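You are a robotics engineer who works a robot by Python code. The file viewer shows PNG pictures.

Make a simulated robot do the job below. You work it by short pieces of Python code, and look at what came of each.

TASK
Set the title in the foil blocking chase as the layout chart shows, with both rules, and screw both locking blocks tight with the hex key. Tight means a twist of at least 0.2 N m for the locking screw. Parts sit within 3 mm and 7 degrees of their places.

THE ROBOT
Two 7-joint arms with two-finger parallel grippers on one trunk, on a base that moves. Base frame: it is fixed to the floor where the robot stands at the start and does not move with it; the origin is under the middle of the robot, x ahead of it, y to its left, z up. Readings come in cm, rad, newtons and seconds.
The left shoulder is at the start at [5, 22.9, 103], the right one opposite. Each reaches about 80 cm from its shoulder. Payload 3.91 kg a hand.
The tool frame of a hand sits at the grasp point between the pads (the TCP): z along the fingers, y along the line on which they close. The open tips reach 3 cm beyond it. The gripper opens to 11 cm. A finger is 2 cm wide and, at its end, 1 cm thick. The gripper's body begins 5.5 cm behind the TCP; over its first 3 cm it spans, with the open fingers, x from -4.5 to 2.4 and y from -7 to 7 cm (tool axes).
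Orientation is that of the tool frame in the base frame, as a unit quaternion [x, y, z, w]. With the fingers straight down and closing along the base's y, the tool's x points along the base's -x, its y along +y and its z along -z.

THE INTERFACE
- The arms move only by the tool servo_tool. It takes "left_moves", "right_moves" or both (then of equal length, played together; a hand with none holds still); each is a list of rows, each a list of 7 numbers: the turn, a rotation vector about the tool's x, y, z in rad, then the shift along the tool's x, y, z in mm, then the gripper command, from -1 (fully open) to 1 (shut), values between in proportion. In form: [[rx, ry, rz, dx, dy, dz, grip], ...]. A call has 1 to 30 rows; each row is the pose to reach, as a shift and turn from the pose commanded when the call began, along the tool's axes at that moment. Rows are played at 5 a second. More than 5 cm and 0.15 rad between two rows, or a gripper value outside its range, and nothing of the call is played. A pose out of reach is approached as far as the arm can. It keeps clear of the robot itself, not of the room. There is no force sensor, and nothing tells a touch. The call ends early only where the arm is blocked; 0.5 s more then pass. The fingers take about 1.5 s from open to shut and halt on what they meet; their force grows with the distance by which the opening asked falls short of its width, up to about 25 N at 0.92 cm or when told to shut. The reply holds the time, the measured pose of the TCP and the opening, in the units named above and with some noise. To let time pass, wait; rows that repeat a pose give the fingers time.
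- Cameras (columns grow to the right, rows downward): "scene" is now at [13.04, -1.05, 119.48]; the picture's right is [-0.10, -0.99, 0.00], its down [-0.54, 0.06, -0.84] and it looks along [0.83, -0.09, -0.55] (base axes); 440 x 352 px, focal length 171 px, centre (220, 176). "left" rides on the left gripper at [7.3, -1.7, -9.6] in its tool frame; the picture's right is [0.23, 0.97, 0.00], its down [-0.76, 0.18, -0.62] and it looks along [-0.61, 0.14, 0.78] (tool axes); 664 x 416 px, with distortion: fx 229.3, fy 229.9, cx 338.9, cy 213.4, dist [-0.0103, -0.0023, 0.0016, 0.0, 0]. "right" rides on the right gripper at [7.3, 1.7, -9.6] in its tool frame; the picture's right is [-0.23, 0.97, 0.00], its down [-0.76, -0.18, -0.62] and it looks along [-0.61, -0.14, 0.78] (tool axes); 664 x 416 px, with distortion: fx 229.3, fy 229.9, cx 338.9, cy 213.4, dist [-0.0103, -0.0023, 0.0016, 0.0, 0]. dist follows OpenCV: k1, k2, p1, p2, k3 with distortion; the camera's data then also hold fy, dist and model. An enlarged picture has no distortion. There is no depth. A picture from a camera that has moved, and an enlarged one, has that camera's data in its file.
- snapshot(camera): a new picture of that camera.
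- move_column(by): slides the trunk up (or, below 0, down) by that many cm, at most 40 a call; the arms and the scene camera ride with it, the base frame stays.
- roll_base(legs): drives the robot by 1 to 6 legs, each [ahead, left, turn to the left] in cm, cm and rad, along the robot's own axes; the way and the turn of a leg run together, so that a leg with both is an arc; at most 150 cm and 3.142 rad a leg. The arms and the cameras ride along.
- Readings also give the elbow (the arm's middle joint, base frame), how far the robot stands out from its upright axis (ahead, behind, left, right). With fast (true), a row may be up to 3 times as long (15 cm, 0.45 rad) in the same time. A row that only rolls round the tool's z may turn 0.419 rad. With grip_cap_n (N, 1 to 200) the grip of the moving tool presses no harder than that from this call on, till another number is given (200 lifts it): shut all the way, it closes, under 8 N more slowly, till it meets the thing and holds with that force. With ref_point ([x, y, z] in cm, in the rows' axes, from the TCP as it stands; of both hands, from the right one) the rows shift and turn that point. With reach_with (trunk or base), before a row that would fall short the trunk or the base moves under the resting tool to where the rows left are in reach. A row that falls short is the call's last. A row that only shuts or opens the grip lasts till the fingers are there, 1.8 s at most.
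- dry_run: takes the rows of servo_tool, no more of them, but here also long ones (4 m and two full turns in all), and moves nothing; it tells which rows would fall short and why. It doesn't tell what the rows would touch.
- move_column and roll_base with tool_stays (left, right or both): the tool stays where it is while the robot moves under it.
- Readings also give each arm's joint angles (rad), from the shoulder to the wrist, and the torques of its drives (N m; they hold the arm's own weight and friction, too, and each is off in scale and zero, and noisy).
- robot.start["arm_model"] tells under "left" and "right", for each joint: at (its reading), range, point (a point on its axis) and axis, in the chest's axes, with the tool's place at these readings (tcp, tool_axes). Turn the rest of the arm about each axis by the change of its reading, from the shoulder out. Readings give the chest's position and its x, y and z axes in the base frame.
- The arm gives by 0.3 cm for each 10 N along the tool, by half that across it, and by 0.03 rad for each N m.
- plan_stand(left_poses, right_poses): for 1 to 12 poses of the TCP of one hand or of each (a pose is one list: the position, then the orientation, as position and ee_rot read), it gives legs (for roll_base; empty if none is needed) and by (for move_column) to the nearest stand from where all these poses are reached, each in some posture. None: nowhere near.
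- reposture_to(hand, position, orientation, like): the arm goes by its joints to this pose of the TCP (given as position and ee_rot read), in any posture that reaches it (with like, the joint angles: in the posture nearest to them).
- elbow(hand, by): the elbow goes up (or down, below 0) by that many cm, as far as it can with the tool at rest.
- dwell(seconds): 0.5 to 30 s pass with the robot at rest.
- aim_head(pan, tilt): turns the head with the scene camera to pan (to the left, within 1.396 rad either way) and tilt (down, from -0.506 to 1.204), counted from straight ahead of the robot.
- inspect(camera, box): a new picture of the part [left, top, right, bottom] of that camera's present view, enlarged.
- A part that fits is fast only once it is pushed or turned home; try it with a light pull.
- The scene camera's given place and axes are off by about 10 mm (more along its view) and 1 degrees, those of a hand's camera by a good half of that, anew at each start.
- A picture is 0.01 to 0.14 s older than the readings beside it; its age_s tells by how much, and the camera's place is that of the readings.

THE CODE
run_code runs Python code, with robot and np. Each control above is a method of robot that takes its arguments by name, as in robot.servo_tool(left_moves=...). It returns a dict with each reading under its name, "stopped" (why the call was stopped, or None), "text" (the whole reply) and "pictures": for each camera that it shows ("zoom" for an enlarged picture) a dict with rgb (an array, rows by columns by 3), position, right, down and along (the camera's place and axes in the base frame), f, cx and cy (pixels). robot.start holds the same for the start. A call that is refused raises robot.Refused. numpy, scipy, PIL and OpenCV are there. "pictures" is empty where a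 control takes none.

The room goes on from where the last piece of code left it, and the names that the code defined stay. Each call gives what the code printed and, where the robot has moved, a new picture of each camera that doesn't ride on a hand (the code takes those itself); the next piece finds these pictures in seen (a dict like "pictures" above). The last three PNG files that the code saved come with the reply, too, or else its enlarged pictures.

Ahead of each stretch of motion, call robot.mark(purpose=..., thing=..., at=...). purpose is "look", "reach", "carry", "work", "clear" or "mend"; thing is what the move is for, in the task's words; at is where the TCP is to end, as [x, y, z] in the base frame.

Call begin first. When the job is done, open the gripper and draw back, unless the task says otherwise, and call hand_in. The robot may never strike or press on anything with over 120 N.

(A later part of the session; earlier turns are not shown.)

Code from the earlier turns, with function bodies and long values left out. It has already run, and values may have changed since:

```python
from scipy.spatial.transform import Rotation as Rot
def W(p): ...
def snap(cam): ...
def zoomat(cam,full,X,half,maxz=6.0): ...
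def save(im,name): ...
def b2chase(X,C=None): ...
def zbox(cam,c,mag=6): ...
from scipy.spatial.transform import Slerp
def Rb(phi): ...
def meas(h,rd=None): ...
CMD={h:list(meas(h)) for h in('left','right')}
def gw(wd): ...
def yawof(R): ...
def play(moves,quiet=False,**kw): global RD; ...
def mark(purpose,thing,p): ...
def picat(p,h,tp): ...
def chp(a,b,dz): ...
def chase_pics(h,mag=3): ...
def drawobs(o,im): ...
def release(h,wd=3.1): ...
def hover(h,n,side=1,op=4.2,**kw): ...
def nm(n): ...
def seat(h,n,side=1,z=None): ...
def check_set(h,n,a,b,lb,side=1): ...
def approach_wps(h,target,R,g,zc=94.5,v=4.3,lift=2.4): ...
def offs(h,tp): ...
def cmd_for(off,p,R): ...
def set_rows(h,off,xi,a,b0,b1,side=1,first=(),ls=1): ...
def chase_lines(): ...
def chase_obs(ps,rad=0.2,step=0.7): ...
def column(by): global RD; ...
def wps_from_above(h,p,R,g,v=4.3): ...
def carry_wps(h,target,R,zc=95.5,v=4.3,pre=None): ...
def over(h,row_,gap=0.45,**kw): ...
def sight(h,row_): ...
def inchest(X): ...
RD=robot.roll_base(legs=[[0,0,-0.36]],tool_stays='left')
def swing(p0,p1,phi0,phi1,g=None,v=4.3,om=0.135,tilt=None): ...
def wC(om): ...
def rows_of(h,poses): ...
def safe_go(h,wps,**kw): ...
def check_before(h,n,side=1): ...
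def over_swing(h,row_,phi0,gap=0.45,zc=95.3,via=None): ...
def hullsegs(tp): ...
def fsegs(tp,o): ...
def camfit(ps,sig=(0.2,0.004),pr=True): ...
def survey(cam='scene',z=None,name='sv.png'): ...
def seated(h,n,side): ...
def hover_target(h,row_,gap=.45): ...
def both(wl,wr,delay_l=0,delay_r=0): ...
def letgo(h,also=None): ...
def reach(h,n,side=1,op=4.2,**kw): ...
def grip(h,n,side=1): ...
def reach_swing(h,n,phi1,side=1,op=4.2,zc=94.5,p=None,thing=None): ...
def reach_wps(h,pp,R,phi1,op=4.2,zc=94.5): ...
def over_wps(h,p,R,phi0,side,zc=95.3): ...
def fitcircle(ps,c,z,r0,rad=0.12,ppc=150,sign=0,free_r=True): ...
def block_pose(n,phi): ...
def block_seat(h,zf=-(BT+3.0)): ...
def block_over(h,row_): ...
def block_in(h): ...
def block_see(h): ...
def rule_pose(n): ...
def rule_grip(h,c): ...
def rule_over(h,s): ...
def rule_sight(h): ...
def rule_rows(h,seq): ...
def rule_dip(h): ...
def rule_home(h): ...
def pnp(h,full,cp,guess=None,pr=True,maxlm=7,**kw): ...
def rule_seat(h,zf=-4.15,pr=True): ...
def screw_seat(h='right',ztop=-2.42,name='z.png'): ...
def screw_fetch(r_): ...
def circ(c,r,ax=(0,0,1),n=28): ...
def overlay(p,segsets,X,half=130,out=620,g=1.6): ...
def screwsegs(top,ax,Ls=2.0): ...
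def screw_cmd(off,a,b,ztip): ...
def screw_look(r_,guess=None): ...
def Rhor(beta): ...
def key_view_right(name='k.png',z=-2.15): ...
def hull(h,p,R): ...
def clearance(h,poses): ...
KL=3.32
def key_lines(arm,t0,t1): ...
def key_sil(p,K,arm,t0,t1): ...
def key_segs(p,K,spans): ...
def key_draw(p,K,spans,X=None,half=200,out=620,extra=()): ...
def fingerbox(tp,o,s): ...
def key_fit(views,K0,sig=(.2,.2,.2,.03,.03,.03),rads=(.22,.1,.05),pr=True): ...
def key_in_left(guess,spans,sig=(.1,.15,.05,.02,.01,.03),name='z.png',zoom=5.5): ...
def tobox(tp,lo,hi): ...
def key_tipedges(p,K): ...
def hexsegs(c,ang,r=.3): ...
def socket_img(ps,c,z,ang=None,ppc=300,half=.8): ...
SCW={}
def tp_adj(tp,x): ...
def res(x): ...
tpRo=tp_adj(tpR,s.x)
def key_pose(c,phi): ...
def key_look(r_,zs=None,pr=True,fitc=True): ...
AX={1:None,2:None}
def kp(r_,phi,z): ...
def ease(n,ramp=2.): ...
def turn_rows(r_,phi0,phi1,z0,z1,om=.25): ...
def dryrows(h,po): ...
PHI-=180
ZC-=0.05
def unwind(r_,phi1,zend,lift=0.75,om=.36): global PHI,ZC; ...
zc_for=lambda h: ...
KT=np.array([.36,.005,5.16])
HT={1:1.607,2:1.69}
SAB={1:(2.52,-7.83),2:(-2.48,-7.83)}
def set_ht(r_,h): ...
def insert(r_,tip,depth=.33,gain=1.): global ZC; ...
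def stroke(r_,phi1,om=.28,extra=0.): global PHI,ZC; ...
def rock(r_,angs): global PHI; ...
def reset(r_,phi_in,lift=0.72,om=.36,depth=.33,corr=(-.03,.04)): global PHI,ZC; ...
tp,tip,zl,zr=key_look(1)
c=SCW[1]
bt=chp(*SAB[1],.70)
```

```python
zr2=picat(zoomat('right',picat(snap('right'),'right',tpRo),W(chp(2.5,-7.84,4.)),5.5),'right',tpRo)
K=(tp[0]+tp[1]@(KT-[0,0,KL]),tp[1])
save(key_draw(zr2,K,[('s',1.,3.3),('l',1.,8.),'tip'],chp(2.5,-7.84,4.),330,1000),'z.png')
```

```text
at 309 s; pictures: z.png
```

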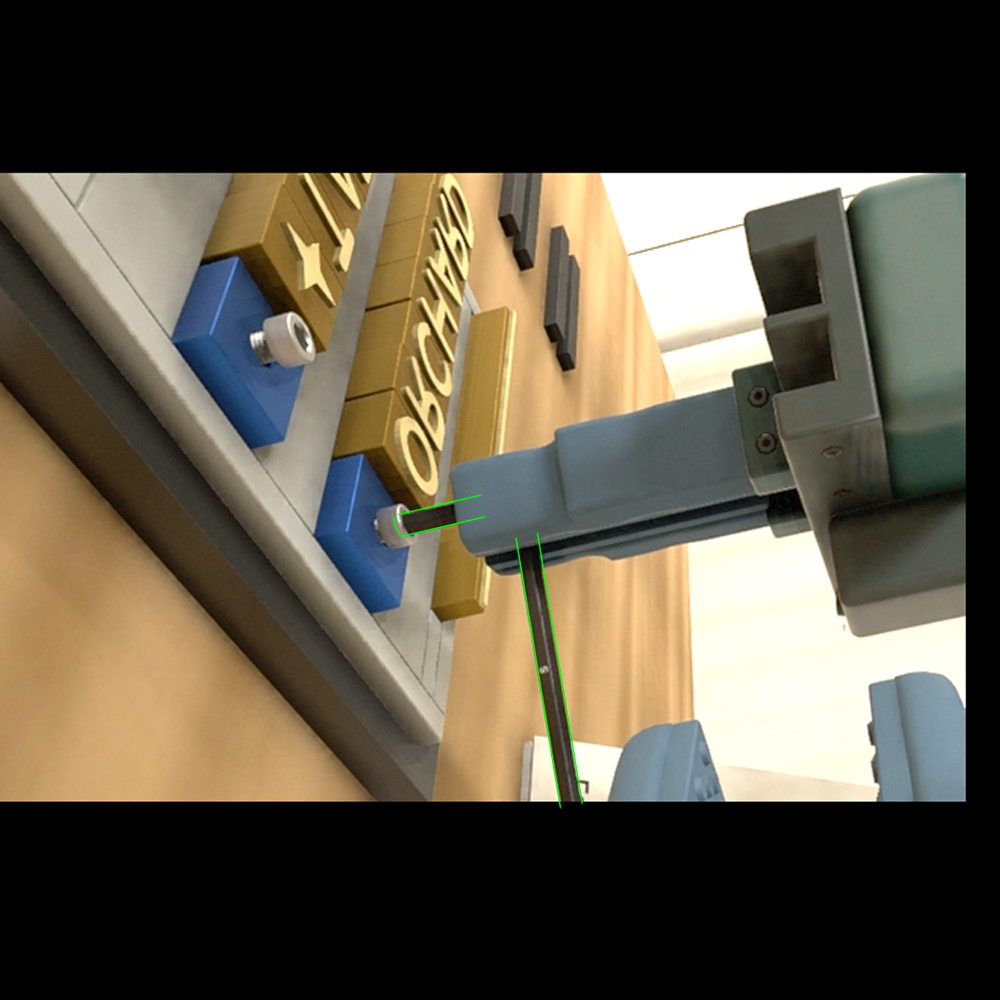

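```python
tip=reset(1,240.3,depth=.37,lift=.7,corr=(-.01,.04))
if HT[1]-tip[2]>.17:
    stroke(1,-59.7);tp,tip,zl,zr=key_look(1)
    c=SCW[1];bt=chp(*SAB[1],.70)
    save(overlay(zr,[(circ(c,.5)+circ(c-[0,0,.6],.5),(255,0,0)),(circ(bt,.5)+circ(bt,.33),(0,255,0))],c-[0,0,.5],70,900,2.0)['rgb'],'z2.png')
```

```text
left t=314.3 meas [ 72.27 -42.3   93.46] yaw -126.2 | meas-cmd [-0.06 -0.09  0.23] rot [ 0.001 -0.002  0.008] | open 0.44 | q [ 1.96 -0.09 -2.36  1.64 -1.08  0.79  2.66]
hand in chase [ 2.263 -8.143  6.294] sd [0.011 0.013 0.011] vis-cmd [ 0.092 -0.075  0.105] [-0.001  -0.0005  0.0079] lines 3 glyphs 5 
tip [ 2.485 -7.863  1.134] screw [ 2.52  -7.83   1.443] yaw -126.2 open 0.44 torques [17.52, 1.19, 3.83, -2.24, -0.5, -0.61, 0.07]
depth in socket 0.31
left t=318.7 meas [ 72.85 -42.36  93.21] yaw -59.7 | meas-cmd [ 0.07 -0.13  0.06] rot [-0.001  0.006 -0.001] | open 0.44 | q [ 1.69  0.12 -2.03  1.63 -1.46  1.12 -2.36]
hand in chase [ 2.735 -8.171  6.219] sd [0.013 0.013 0.009] vis-cmd [ 0.112 -0.079  0.11 ] [-0.001   0.0071 -0.0019] lines 3 glyphs 4 
tip [ 2.524 -7.861  1.06 ] screw [ 2.52  -7.83   1.362] yaw -59.8 open 0.44 torques [17.87, -0.62, 5.26, -1.1, -0.41, -0.44, 0.12]
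at 319 s; pictures: scene, z.png, z2.png
```

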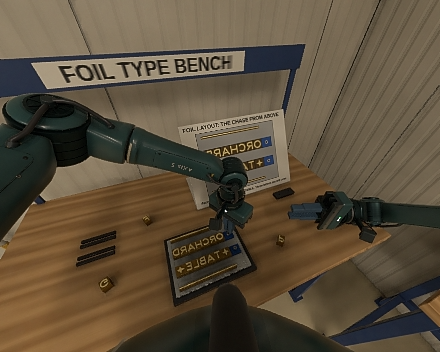

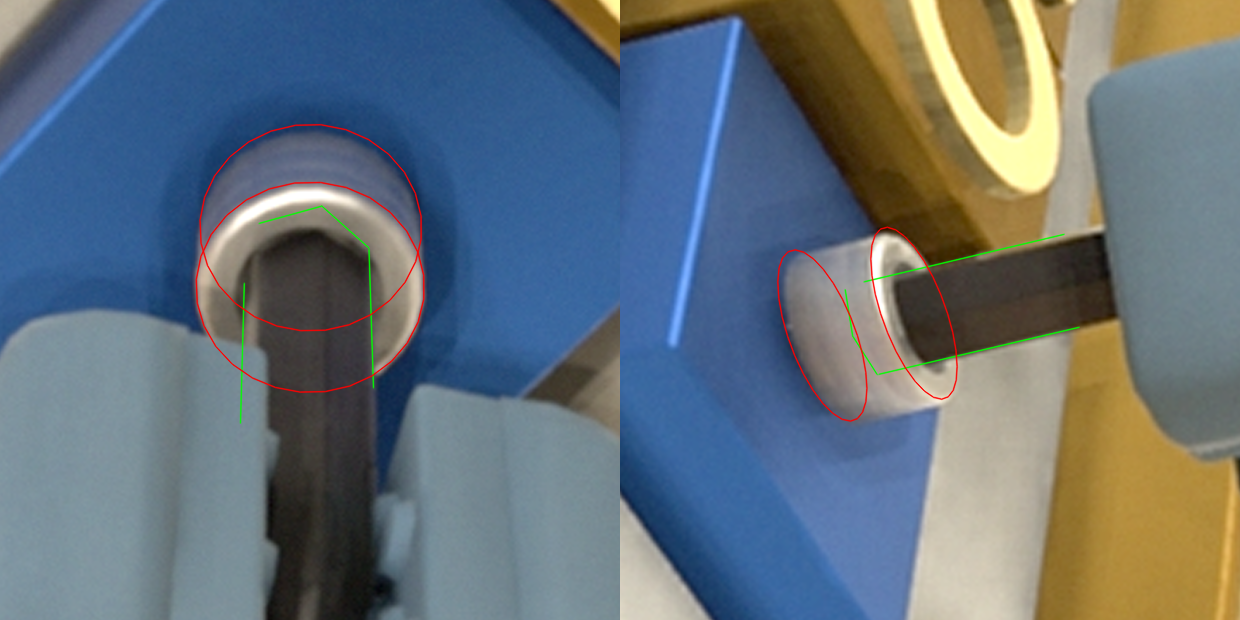

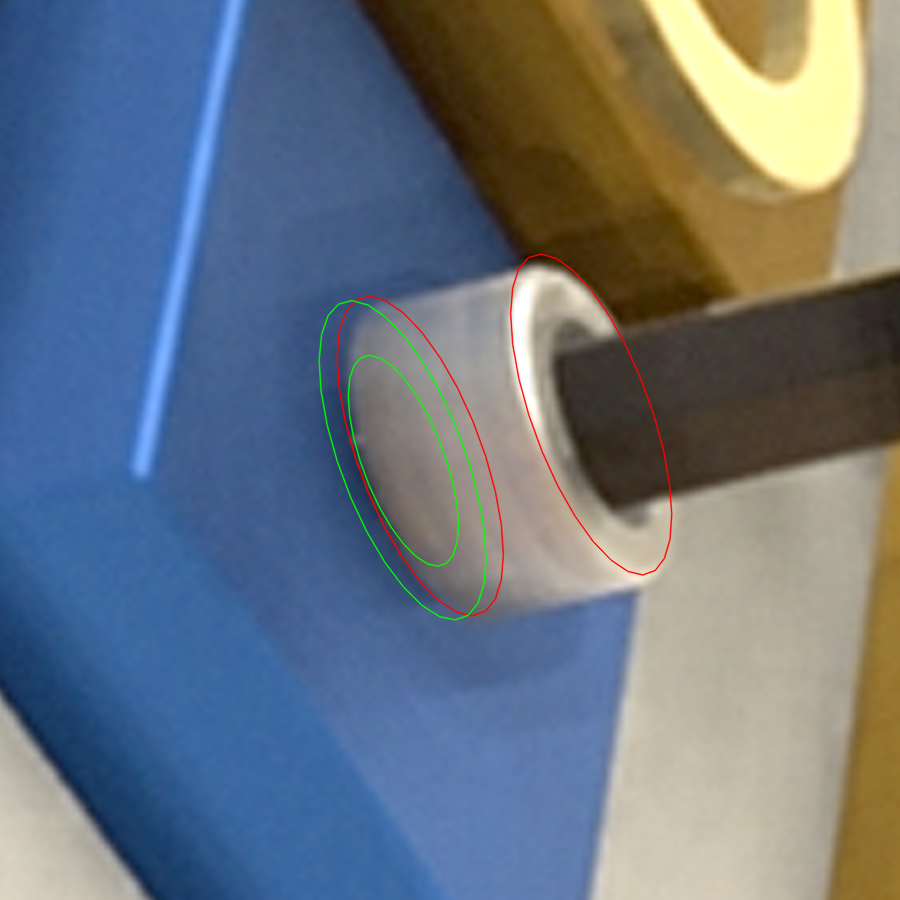

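```python
def step(r_,d,n=2,quiet=True):
    global PHI,ZC
    rows=[kp(r_,PHI-d*(i+1)/n,ZC-d*(i+1)/n/3600)+(1,) for i in range(n)]
    play({'left':rows},fast=abs(d)/n>8,quiet=True);PHI-=d;ZC-=d/3600;set_ht(r_,HT[r_]-d/3600)
    p,R=meas('left');lag=(np.degrees(yawof(R))-PHI+180)%360-180;tq=RD['left_joint torques'][6];op=RD['left_gripper_width']
    print('phi %.1f lag %.2f deg  j7 torque %.2f  open %.2f  head %.3f  t %.1f'%(PHI,lag,tq,op,HT[r_],RD['clock']));return lag,tq,op
tip=reset(1,240.3,depth=.37,lift=.7,corr=(-.01,.04))
if HT[1]-tip[2]>.17:
    stroke(1,110.3);print(RD['left_joint torques'],RD['left_gripper_width'])
    mark('work','tighten the locking screw of the far block with the hex key',CMD['left'][0])
    tq,op=RD['left_joint torques'][6],RD['left_gripper_width']
    while PHI>-65 and tq>-0.03 and op<0.47:
        lag,tq,op=step(1,20)
    tp,tip,zl,zr=key_look(1)
```

```text
left t=324.3 meas [ 72.38 -42.32  93.26] yaw -126.1 | meas-cmd [ 0.05 -0.11  0.11] rot [0.001 0.003 0.011] | open 0.44 | q [ 1.94 -0.07 -2.34  1.64 -1.12  0.82  2.68]
hand in chase [ 2.275 -8.137  6.202] sd [0.011 0.014 0.011] vis-cmd [ 0.104 -0.069  0.094] [-0.002   0.0035  0.01  ] lines 3 glyphs 5 
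tip [ 2.476 -7.861  1.04 ] screw [ 2.52  -7.83   1.362] yaw -126.1 open 0.44 torques [17.51, 0.95, 3.93, -2.19, -0.48, -0.62, 0.08]
depth in socket 0.32
left t=326.7 meas [ 72.54 -41.63  93.23] yaw 110.2 | meas-cmd [ 0.12 -0.14  0.12] rot [ 0.    -0.003 -0.002] | open 0.44 | q [ 1.8   0.07 -2.16  1.66 -1.36  0.99  0.61]
[17.86, -0.28, 4.85, -1.44, -0.49, -0.6, 0.07] 0.44
phi 90.3 lag 0.16 deg  j7 torque 0.07  open 0.44  head 1.322  t 327.7
phi 70.3 lag 0.19 deg  j7 torque 0.08  open 0.44  head 1.317  t 328.5
phi 50.3 lag 0.07 deg  j7 torque 0.07  open 0.44  head 1.311  t 329.4
phi 30.3 lag -0.08 deg  j7 torque 0.11  open 0.44  head 1.306  t 330.1
phi 10.3 lag -0.15 deg  j7 torque 0.09  open 0.44  head 1.300  t 330.9
phi -9.7 lag 0.19 deg  j7 torque 0.10  open 0.45  head 1.294  t 331.8
phi -29.7 lag 0.93 deg  j7 torque -0.14  open 0.47  head 1.289  t 332.7
hand in chase [ 2.878 -8.025  6.157] sd [0.014 0.017 0.017] vis-cmd [ 0.106 -0.085  0.122] [-0.0001  0.003   0.0161] lines 1 glyphs 5 
tip [ 2.55  -7.845  0.998] screw [ 2.52  -7.83   1.289] yaw -28.8 open 0.47 torques [17.25, -0.71, 4.56, -1.08, -0.6, -0.37, -0.14]
at 333 s; pictures: scene, z.png
```

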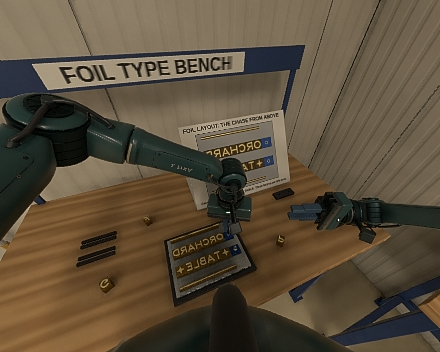

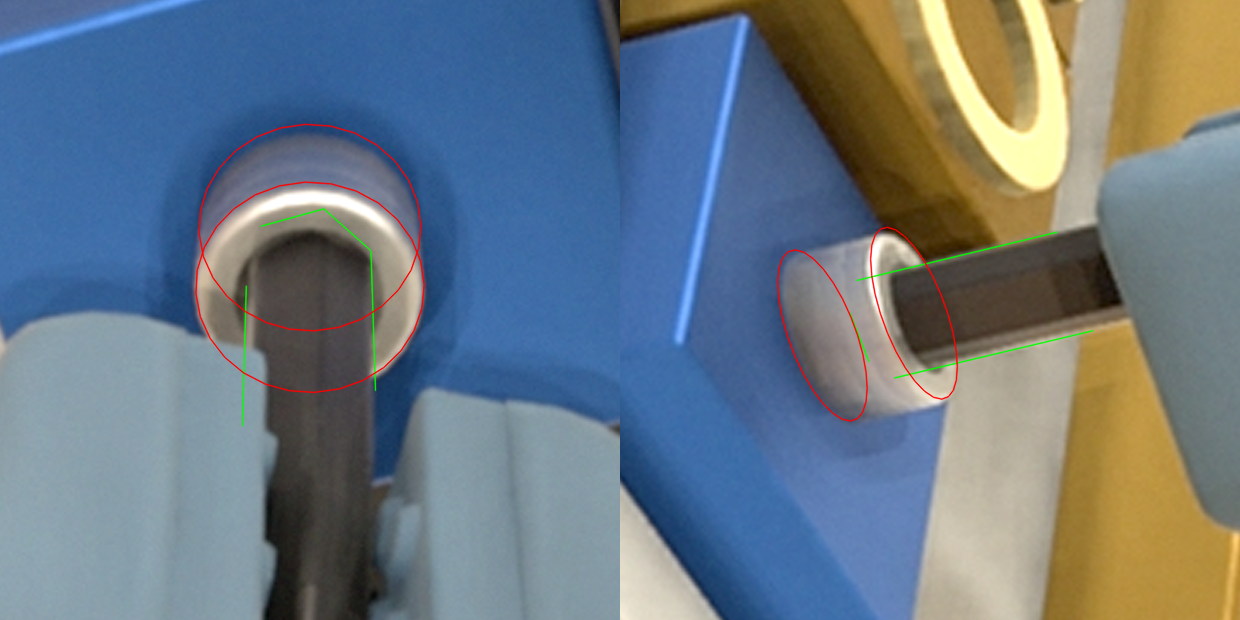

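```python
mark('work','tighten the locking screw of the far block with the hex key',CMD['left'][0])
for i in range(4):
    lag,tq,op=step(1,5,1)
    if tq<-0.30 or op>0.56: break
tp,tip,zl,zr=key_look(1)
```

```text
phi -34.7 lag 0.76 deg  j7 torque -0.16  open 0.52  head 1.288  t 333.2
phi -39.7 lag 1.03 deg  j7 torque -0.18  open 0.56  head 1.286  t 333.8
phi -44.7 lag 0.96 deg  j7 torque -0.17  open 0.70  head 1.285  t 334.4
hand in chase [ 2.852 -7.998  6.15 ] sd [0.014 0.009 0.016] vis-cmd [0.143 0.028 0.119] [-0.0062  0.0007  0.016 ] lines 2 glyphs 5 
tip [ 2.594 -7.775  0.989] screw [ 2.52  -7.83   1.285] yaw -43.8 open 0.7 torques [17.65, -0.55, 5.29, -0.42, -0.58, -0.43, -0.17]
at 334 s; pictures: scene, z.png
```

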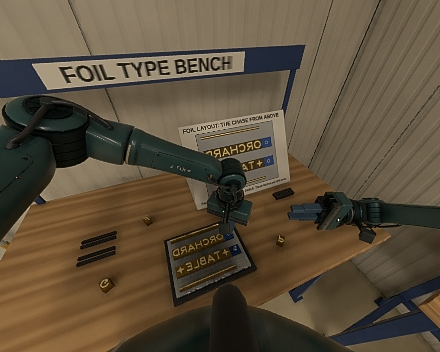

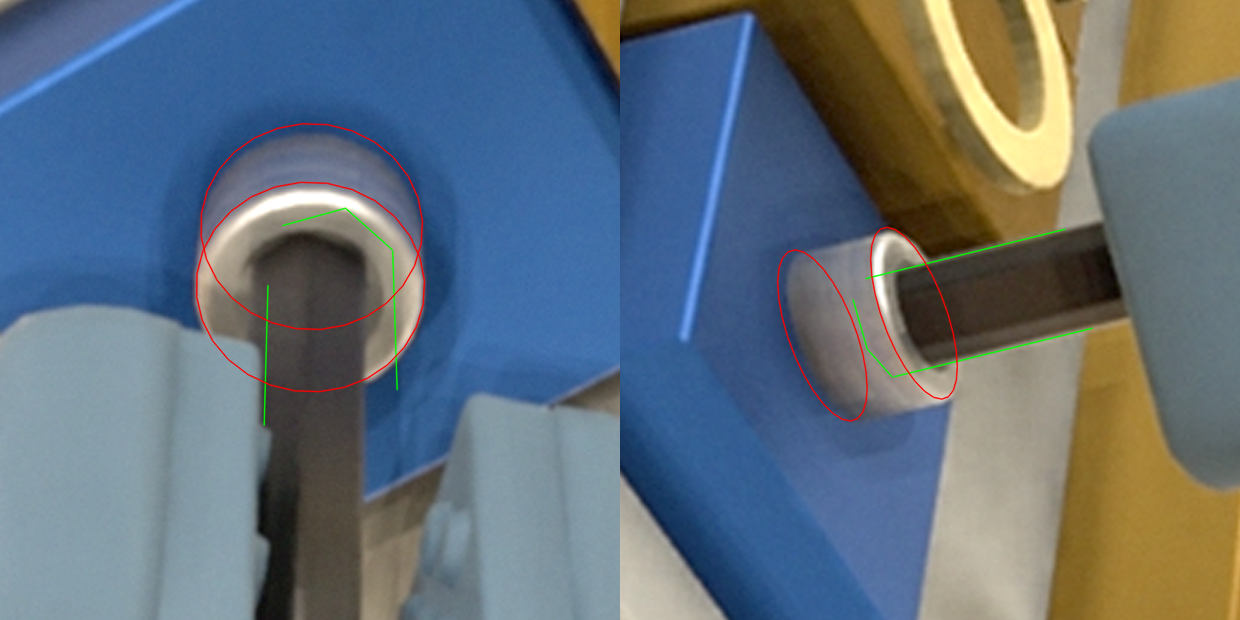

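```python
mark('clear','ease the hex key in the tight locking screw',CMD['left'][0])
h0=HT[1]
lag,tq,op=step(1,-8,2)
tp,tip,zl,zr=key_look(1)
```

```text
phi -36.7 lag 0.14 deg  j7 torque -0.04  open 0.50  head 1.287  t 335.1
hand in chase [ 2.817 -7.996  6.148] sd [0.014 0.015 0.017] vis-cmd [ 0.072 -0.014  0.115] [-0.0054  0.0068  0.0029] lines 1 glyphs 5 
tip [ 2.497 -7.803  0.989] screw [ 2.52  -7.83   1.287] yaw -36.5 open 0.5 torques [18.38, 0.39, 4.72, -0.91, -0.67, -0.03, -0.04]
at 335 s; pictures: scene, z.png
```

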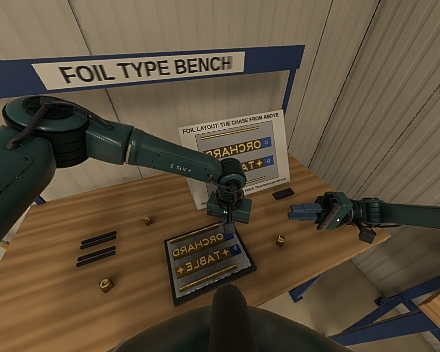

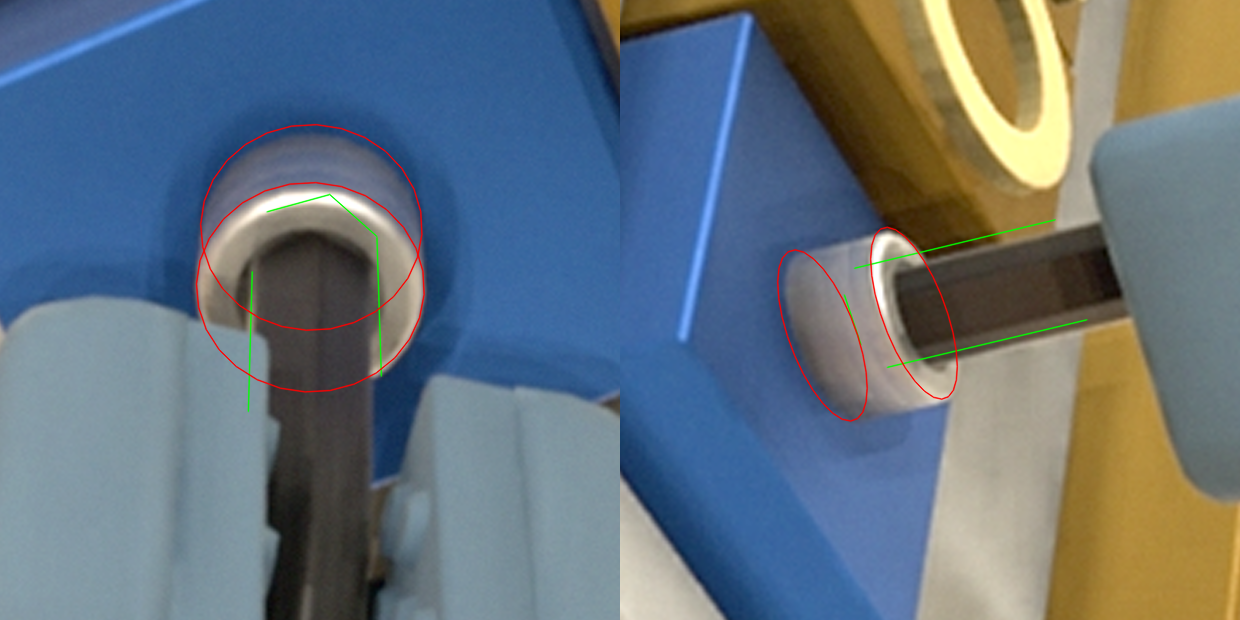

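```python
def key_side(tp,K=None,pr=True,sig=(.1,.1,.1,.04,.03,.06),spans=(('l',1.6,7.5),('s',1.5,2.8)),left=True,name='z.png'):
    if K is None: K=(tp[0]+tp[1]@(KT-[0,0,KL]),tp[1])
    pr_=picat(snap('right'),'right',tpRo)
    zs=[picat(zoomat('right',pr_,W(K[0]+K[1]@np.array(x)),2.2),'right',tpRo) for x in ([-.8,0,1.6],[-4.5,0,0])]
    views=[(zs[0],[spans[1],('l',1.6,2.6)]),(zs[1],[('l',2.6,spans[0][2])])]
    if left:
        zl=picat(zbox('left',(338,165),5.5),'left',tp);views.append((zl,[('s',2.0,2.9)]))
    K=key_fit(views,K,sig=sig,rads=(.25,.1,.05))
    g=(tp[1].T@(K[0]-tp[0]),tp[1].T@K[1])
    print('corner in hand',g[0].round(3),'tip',(g[0]+g[1]@[0,0,KL]).round(3),'turn deg',np.degrees(Rot.from_matrix(g[1]).as_rotvec()).round(2),'| key in bench: yaw %.1f'%np.degrees(yawof(K[1])),'axis',K[1][:,2].round(3),'tip',b2chase(K[0]+K[1]@[0,0,KL])[0].round(3))
    ims=[key_draw(z,K,sp,K[0]+K[1]@np.array(x),hf,500) for (z,sp),x,hf in zip(views,([-.8,0,1.6],[-4.5,0,0],[0,0,2.2]),(200,200,170))]
    save(np.hstack(ims),name);return K,g
print('screw axis in tool',tp[1].T@(SCW[1]-tp[0]))
K,g=key_side(tp)
```

```text
screw axis in tool [ 0.32599516 -0.00534319  4.86208148]
key fit [-0.029  0.013  0.047 -0.032 -0.005 -0.063] n 49 median 0.009
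corner in hand [0.331 0.018 1.887] tip [0.316 0.123 5.205] turn deg [-1.81 -0.3  -3.59] | key in bench: yaw -32.9 axis [ 0.016  0.018 -1.   ] tip [ 2.603 -7.735  0.943]
at 335 s; pictures: z.png
```

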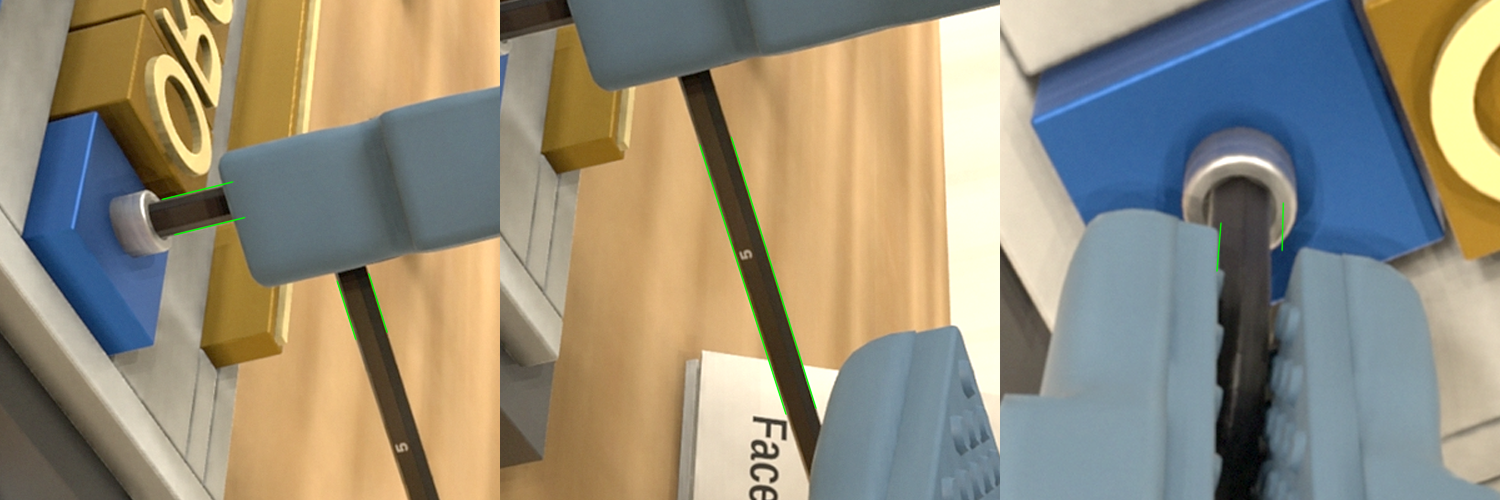

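```python
p1,R1=kp(1,-34.,ZC+.1);p2=p1+R1@[-.50,0,0]
mark('reach','hex key, a grip with more leverage',p2)
g_=gw(1.0)
play({'left':[(p1,R1,1),(p1,R1,g_),(p1+R1@[-.25,0,0],R1,g_),(p2,R1,g_)]});PHI=-34.;ZC+=.1
full,cp=chase_pics('left');tp,o,im=pnp('left',full,cp,pr=True,maxlm=5)
print('screw axis in tool',tp[1].T@(SCW[1]-tp[0]),RD['left_joint torques'])
K0=(chp(2.51,-7.84,HT[1]-.3+KL),Rb(np.radians(-33.5)))
K,g=key_side(tp,K0,left=False,sig=(.3,.05,.2,.02,.08,.04))
zl=picat(zbox('left',(338,165),5.5),'left',tp);save(key_draw(zl,K,[('s',1.,2.9)],K[0]+K[1]@[0,0,1.8],200,700),'z2.png')
```

```text
left t=336.5 meas [ 73.49 -42.39  93.23] yaw -33.8 | meas-cmd [ 0.16 -0.01  0.06] rot [-0.002  0.001  0.003] | open 1.00 | q [ 1.68  0.11 -2.03  1.61 -1.47  1.12 -1.92]
hand in chase [ 3.288 -8.366  6.144] sd [0.016 0.014 0.017] vis-cmd [ 0.121 -0.117  0.011] [-0.0022  0.0006  0.0016] lines 1 glyphs 5 
screw axis in tool [0.94041984 0.01941606 4.85650876] [18.64, 0.2, 5.45, -0.57, -0.03, 0.07, 0.13]
key fit [-0.024 -0.002  0.237 -0.004 -0.006 -0.034] n 25 median 0.021
corner in hand [ 9.160e-01 -2.000e-03  2.074e+00] tip [0.898 0.02  5.394] turn deg [-0.37 -0.32 -2.38] | key in bench: yaw -31.5 axis [ 0.008  0.    -1.   ] tip [ 2.555 -7.855  0.75 ]
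at 336 s; pictures: scene, z.png, z2.png
```

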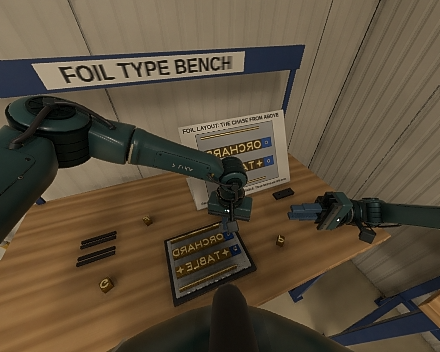

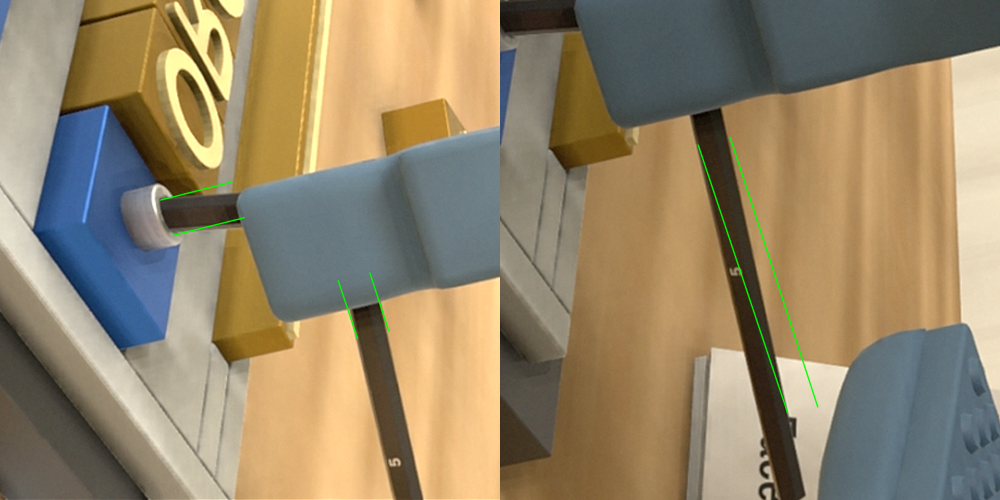

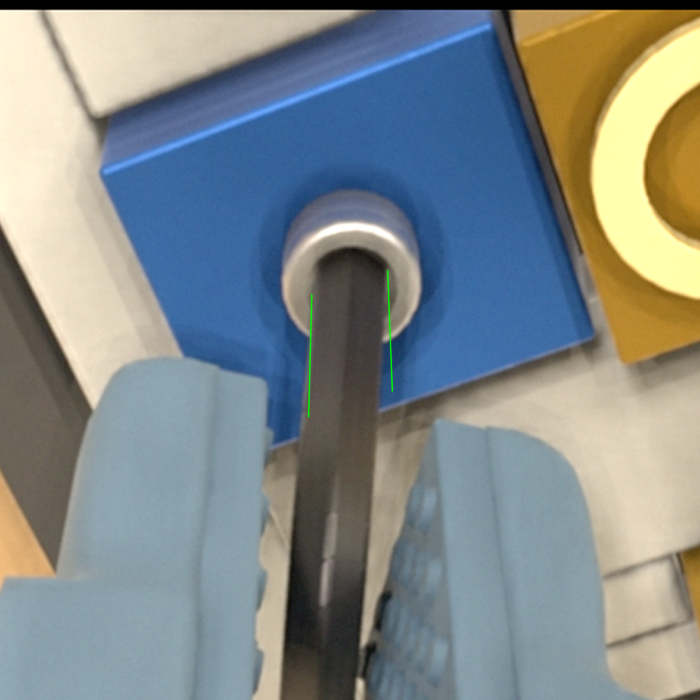

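```python
tipw=chp(2.51,-7.84,HT[1]-.3)
best=[]
for ty,tx in((7,0),(8,-2)):
    Rk=Rb(np.radians(-33.5))@Rot.from_rotvec(np.radians([tx,ty,0])).as_matrix()
    K0=(tipw-Rk@[0,0,KL],Rk)
    pr_=picat(snap('right'),'right',tpRo)
    zs=[picat(zoomat('right',pr_,W(K0[0]+K0[1]@np.array(x)),2.2),'right',tpRo) for x in ([-.8,0,1.6],[-4.5,0,0])]
    zl=picat(zbox('left',(338,185),5.),'left',tp)
    views=[(zs[0],[('s',1.6,2.8)]),(zs[1],[('l',2.4,8.)]),(zl,[('s',.9,2.7)])]
    K=key_fit(views,K0,sig=(.2,.2,.1,.05,.05,.05),rads=(.2,.1,.05))
    g=(tp[1].T@(K[0]-tp[0]),tp[1].T@K[1])
    print('corner in hand',g[0].round(3),'tip',(g[0]+g[1]@[0,0,KL]).round(3),'turn deg',np.degrees(Rot.from_matrix(g[1]).as_rotvec()).round(2),'| yaw %.1f'%np.degrees(yawof(K[1])),'axis',K[1][:,2].round(3),'tip',b2chase(K[0]+K[1]@[0,0,KL])[0].round(3))
ims=[key_draw(z,K,sp,K[0]+K[1]@np.array(x),hf,500) for (z,sp),x,hf in zip(views,([-.8,0,1.6],[-4.5,0,0],[0,0,1.7]),(200,200,200))]
save(np.hstack(ims),'z.png')
```

```text
key fit [ 0.006 -0.066 -0.027 -0.025  0.003 -0.104] n 41 median 0.012
corner in hand [ 0.538 -0.064  1.835] tip [0.961 0.022 5.126] turn deg [-1.89  7.23 -6.28] | yaw -27.8 axis [-0.092  0.09  -0.992] tip [ 2.505 -7.817  1.017]
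key fit [-0.036  0.059 -0.015  0.011  0.028 -0.032] n 31 median 0.012
corner in hand [ 0.44  -0.054  1.859] tip [0.997 0.026 5.131] turn deg [-1.58  9.63 -2.31] | yaw -31.7 axis [-0.126  0.111 -0.986] tip [ 2.477 -7.793  1.012]
at 336 s; pictures: z.png
```

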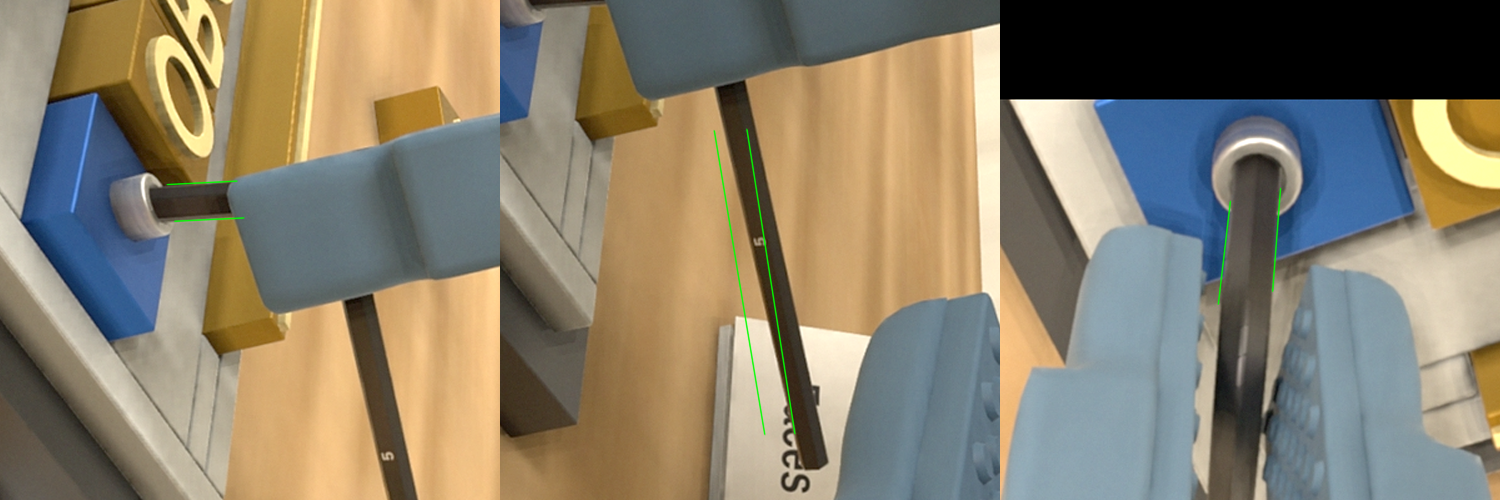

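```python
res=[]
for ty,tx,yw in((5,-1.5,-33.5),(6,-1.5,-33.5),(6,-1.5,-31)):
    Rk=Rb(np.radians(yw))@Rot.from_rotvec(np.radians([tx,ty,0])).as_matrix()
    K0=(tipw-Rk@[0,0,KL],Rk)
    K=key_fit(views,K0,sig=(.2,.2,.05,.05,.05,.02),rads=(.15,.08,.04))
    g=(tp[1].T@(K[0]-tp[0]),tp[1].T@K[1]);res.append((K,g))
    print('corner in hand',g[0].round(3),'tip',(g[0]+g[1]@[0,0,KL]).round(3),'turn deg',np.degrees(Rot.from_matrix(g[1]).as_rotvec()).round(2),'| yaw %.1f'%np.degrees(yawof(K[1])),'axis',K[1][:,2].round(3),'tip',b2chase(K[0]+K[1]@[0,0,KL])[0].round(3))
K,g=res[1]
ims=[key_draw(z,K,sp,K[0]+K[1]@np.array(x),hf,600) for (z,sp),x,hf in zip(views,([-.3,0,2.4],[-5,0,0],[0,0,1.7]),(100,200,200))]
save(np.hstack(ims),'z.png')
```

```text
key fit [-0.052  0.001 -0.038 -0.011  0.013 -0.017] n 41 median 0.013
corner in hand [ 0.596 -0.086  1.817] tip [0.931 0.043 5.118] turn deg [-2.3   5.76 -1.39] | yaw -32.6 axis [-0.063  0.086 -0.994] tip [ 2.541 -7.817  1.026]
key fit [ 0.005  0.002 -0.04  -0.011 -0.004 -0.019] n 41 median 0.013
corner in hand [ 0.594 -0.084  1.816] tip [0.931 0.042 5.117] turn deg [-2.27  5.8  -1.44] | yaw -32.6 axis [-0.063  0.086 -0.994] tip [ 2.541 -7.817  1.027]
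key fit [-0.022 -0.001 -0.034 -0.007  0.008 -0.017] n 41 median 0.01
corner in hand [ 0.565 -0.07   1.824] tip [0.945 0.026 5.121] turn deg [-1.89  6.53 -3.86] | yaw -30.2 axis [-0.08   0.086 -0.993] tip [ 2.519 -7.822  1.022]
at 336 s; pictures: z.png
```

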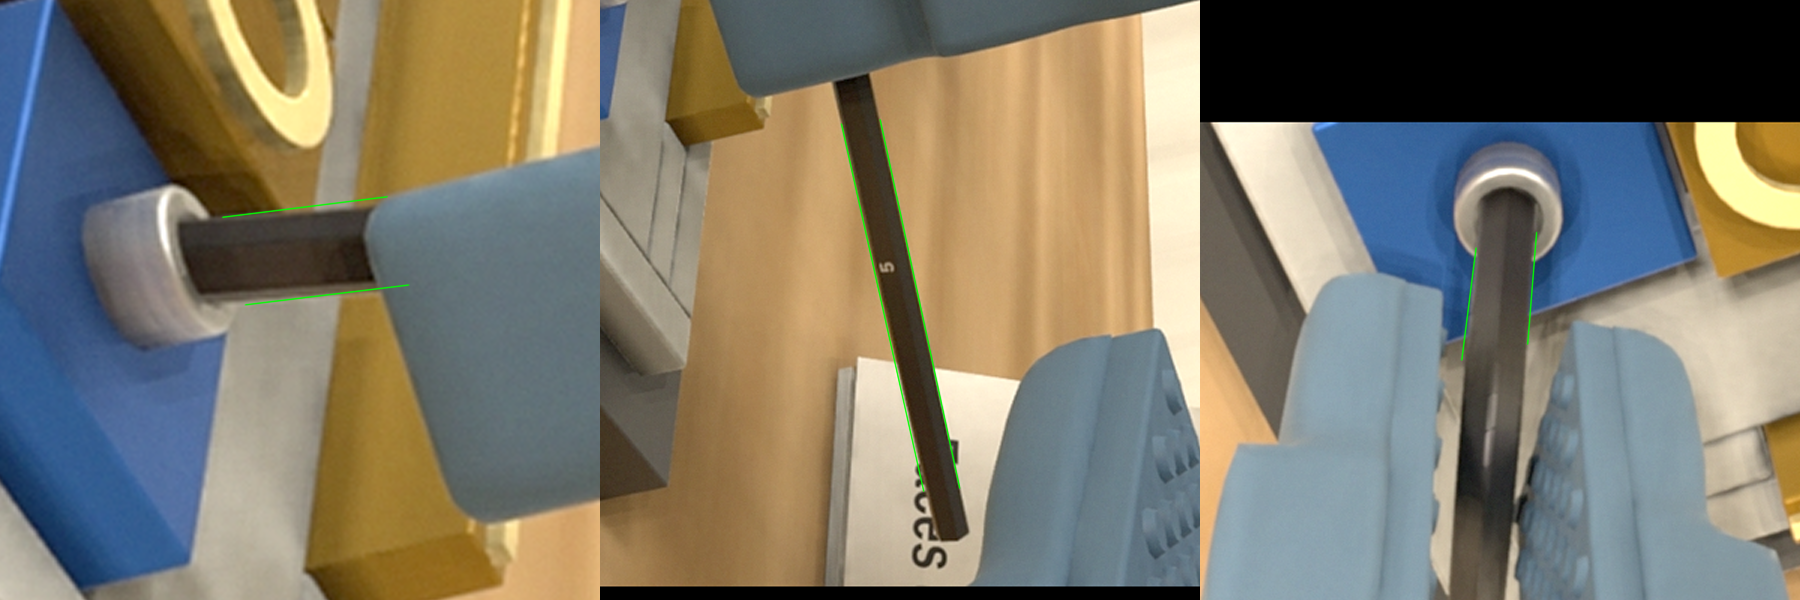

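```python
tipw=tp[0]+tp[1]@np.array([.938,.03,5.12]);off=offs('left',tp)
KTn=np.array([.84,.005,5.14])
def tilted(ty,yw=-32.):
    R=Rb(np.radians(yw))@Rot.from_rotvec([0,np.radians(ty),0]).as_matrix();return tipw-R@KTn-off[0],R
pa,Ra=tilted(6.2);p0,R0=CMD['left']
mark('reach','hex key, a grip with more leverage',pa)
mid=((p0+pa)/2,Slerp([0,1],Rot.from_matrix([R0,Ra]))(.5).as_matrix(),g_)
play({'left':[mid,(pa,Ra,g_),(pa,Ra,1)]})
KT=KTn.copy();KTC=KT+[.05,-.01,-.12]
PHI=-32.;ZC=tilted(0)[0][2]-.03;pu,Ru=kp(1,PHI,ZC);d=pu-tilted(0)[0];print('axis shift',d.round(3))
mark('work','tighten the locking screw of the far block with the hex key',pu)
play({'left':[(tilted(6.2*(1-s))[0]+d*s,tilted(6.2*(1-s))[1],1) for s in(.3,.7,1.)]})
tp,tip,zl,zr=key_look(1)
K,g=key_side(tp,left=False,sig=(.1,.02,.1,.005,.04,.005),name='z2.png')
```

```text
left t=337.7 meas [ 73.79 -42.53  93.17] yaw -31.5 | meas-cmd [0.05 0.05 0.1 ] rot [-0.011 -0.002  0.009] | open 0.50 | q [ 1.64  0.1  -2.    1.5  -1.35  1.19 -2.  ]
axis shift [ 0.055 -0.05  -0.03 ]
left t=338.9 meas [ 73.43 -42.35  93.38] yaw -31.9 | meas-cmd [ 0.1  -0.01  0.22] rot [-0.001  0.003  0.001] | open 0.47 | q [ 1.68  0.12 -2.03  1.61 -1.46  1.12 -1.89]
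hand in chase [ 3.238 -8.324  6.242] sd [0.015 0.016 0.017] vis-cmd [ 0.07  -0.112  0.12 ] [-0.0022  0.0034  0.0028] lines 1 glyphs 5 
tip [ 2.513 -7.882  1.104] screw [ 2.52  -7.83   1.287] yaw -31.8 open 0.47 torques [19.8, 0.52, 4.54, -0.97, -0.61, -0.34, 0.13]
key fit [-0.083  0.001  0.103 -0.001  0.027 -0.   ] n 38 median 0.012
corner in hand [0.757 0.006 1.923] tip [0.845 0.009 5.241] turn deg [-0.05  1.52 -0.02] | key in bench: yaw -31.8 axis [-0.025  0.013 -1.   ] tip [ 2.511 -7.877  1.002]
at 339 s; pictures: scene, z.png, z2.png
```

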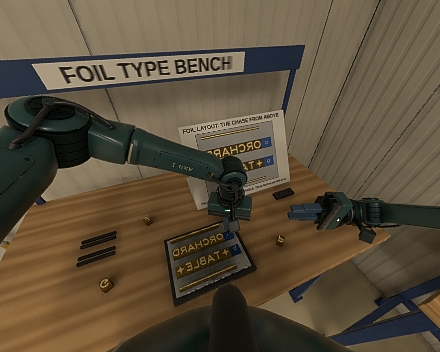

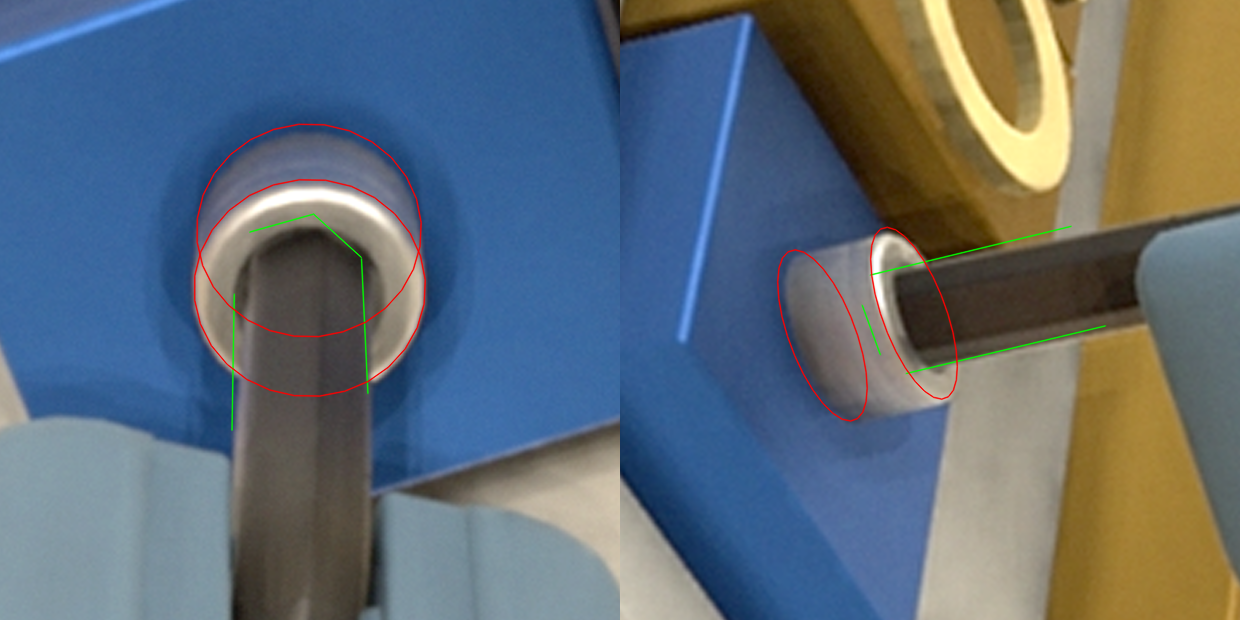

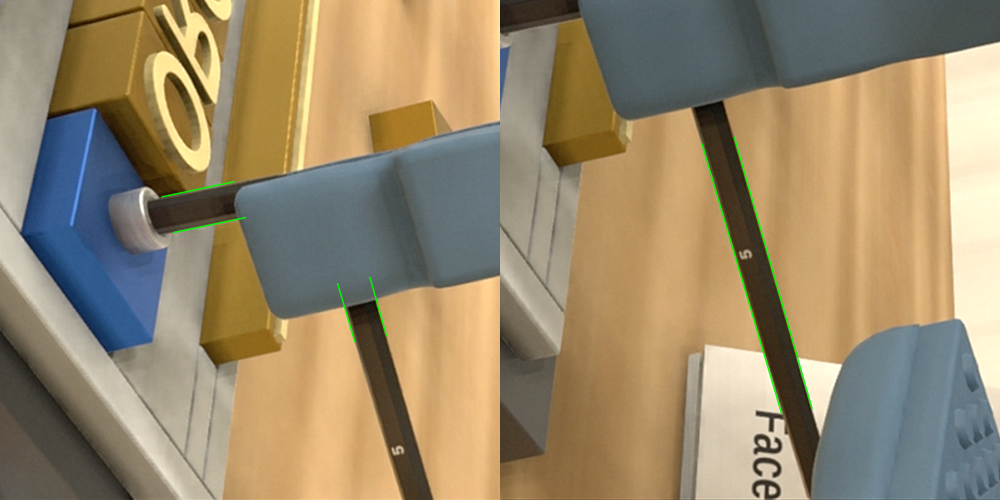

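```python
KT=np.array([.845,.008,5.24]);KTC=KT+[.05,-.01,-.12];KTILT=1.5
zc_for=lambda h:93.9335+(h-1.76)+(KT[2]-5.16)
mark('work','tighten the locking screw of the far block with the hex key',CMD['left'][0])
for d in (7,4,4,4,4):
    lag,tq,op=step(1,d,1)
    if tq<-0.35 or op>0.58: break
tp,tip,zl,zr=key_look(1)
K,g=key_side(tp,(tp[0]+tp[1]@(KT-[.09,0,KL]),tp[1]@Rot.from_rotvec([0,.026,-(op-.45)/2]).as_matrix()),left=False,sig=(.1,.1,.03,.02,.01,.06),name='z2.png')
```

```text
phi -39.0 lag 1.02 deg  j7 torque -0.23  open 0.47  head 1.285  t 339.4
phi -43.0 lag 1.43 deg  j7 torque -0.23  open 0.52  head 1.284  t 339.8
phi -47.0 lag 1.34 deg  j7 torque -0.27  open 0.57  head 1.283  t 340.3
phi -51.0 lag 1.06 deg  j7 torque -0.23  open 0.65  head 1.282  t 340.9
hand in chase [ 3.156 -8.451  6.222] sd [0.013 0.013 0.01 ] vis-cmd [ 0.182 -0.013  0.105] [-0.0047  0.0046  0.0203] lines 3 glyphs 5 
tip [ 2.599 -7.82   0.982] screw [ 2.52  -7.83   1.282] yaw -49.8 open 0.65 torques [18.46, -0.75, 5.84, -0.75, -0.54, -0.9, -0.23]
key fit [ 0.05  -0.01   0.014 -0.012  0.003 -0.043] n 39 median 0.01
corner in hand [ 0.804 -0.007  1.933] tip [0.903 0.026 5.251] turn deg [-0.68  1.67 -8.2 ] | key in bench: yaw -41.6 axis [-0.016  0.025 -1.   ] tip [ 2.575 -7.764  0.971]
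at 341 s; pictures: scene, z.png, z2.png
```

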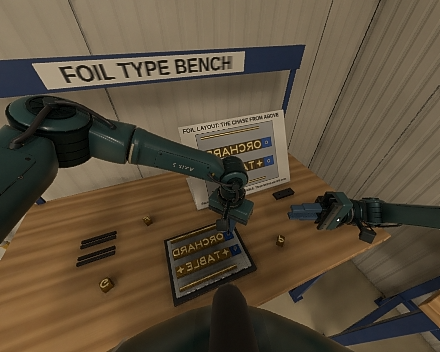

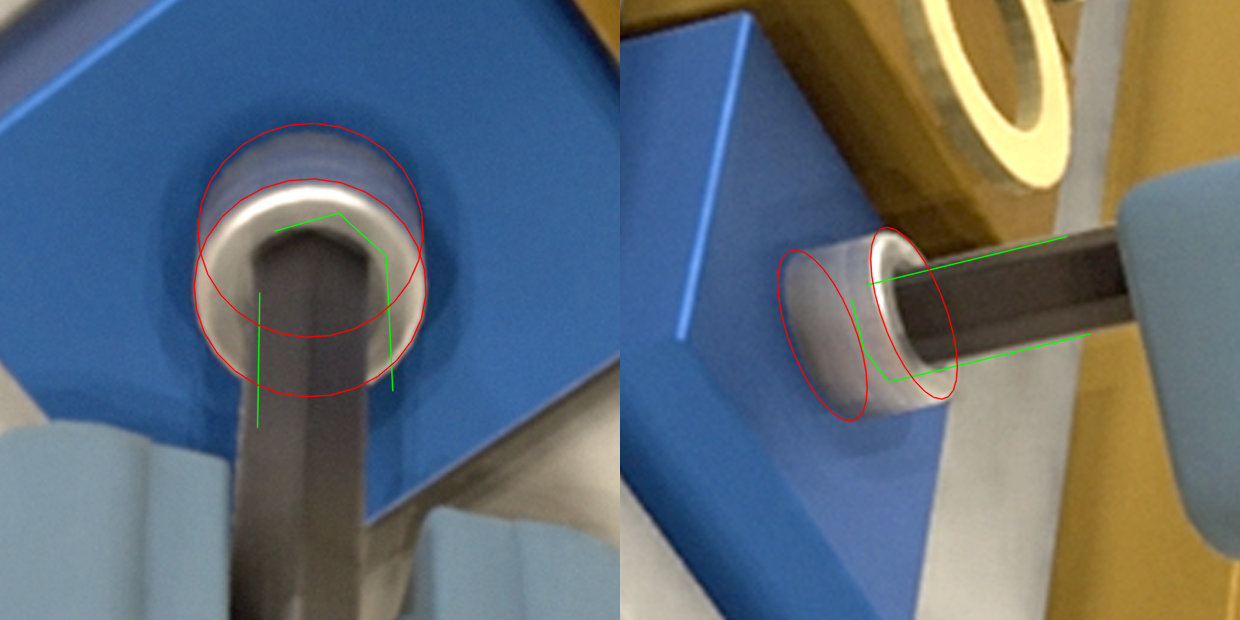

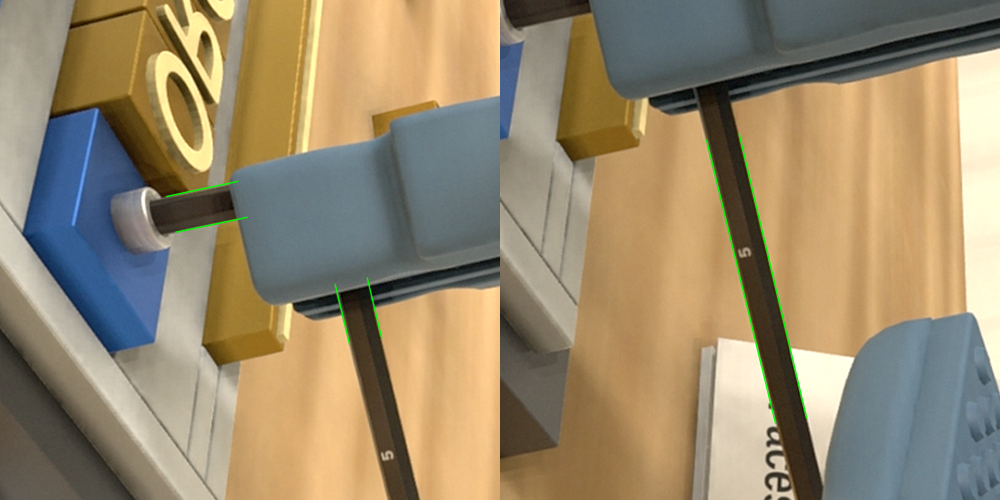

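```python
mark('clear','ease the hex key in the tight locking screw',CMD['left'][0])
lag,tq,op=step(1,-8.7,2)
AX[2]=AX[1]+(SCW[2]-SCW[1])[:2];print(AX)
tp,tip,zl,zr=key_look(1)
```

```text
phi -42.3 lag 0.15 deg  j7 torque 0.11  open 0.46  head 1.284  t 341.6
{1: array([ 72.57 , -41.876]), 2: array([ 67.57018257, -41.91872733])}
hand in chase [ 3.182 -8.459  6.228] sd [0.015 0.014 0.016] vis-cmd [ 0.109 -0.114  0.109] [-0.0039  0.0066  0.0011] lines 1 glyphs 5 
tip [ 2.532 -7.9    0.99 ] screw [ 2.52  -7.83   1.284] yaw -42.2 open 0.46 torques [18.67, -0.24, 4.99, -1.27, -0.45, -0.13, 0.11]
at 342 s; pictures: scene, z.png
```

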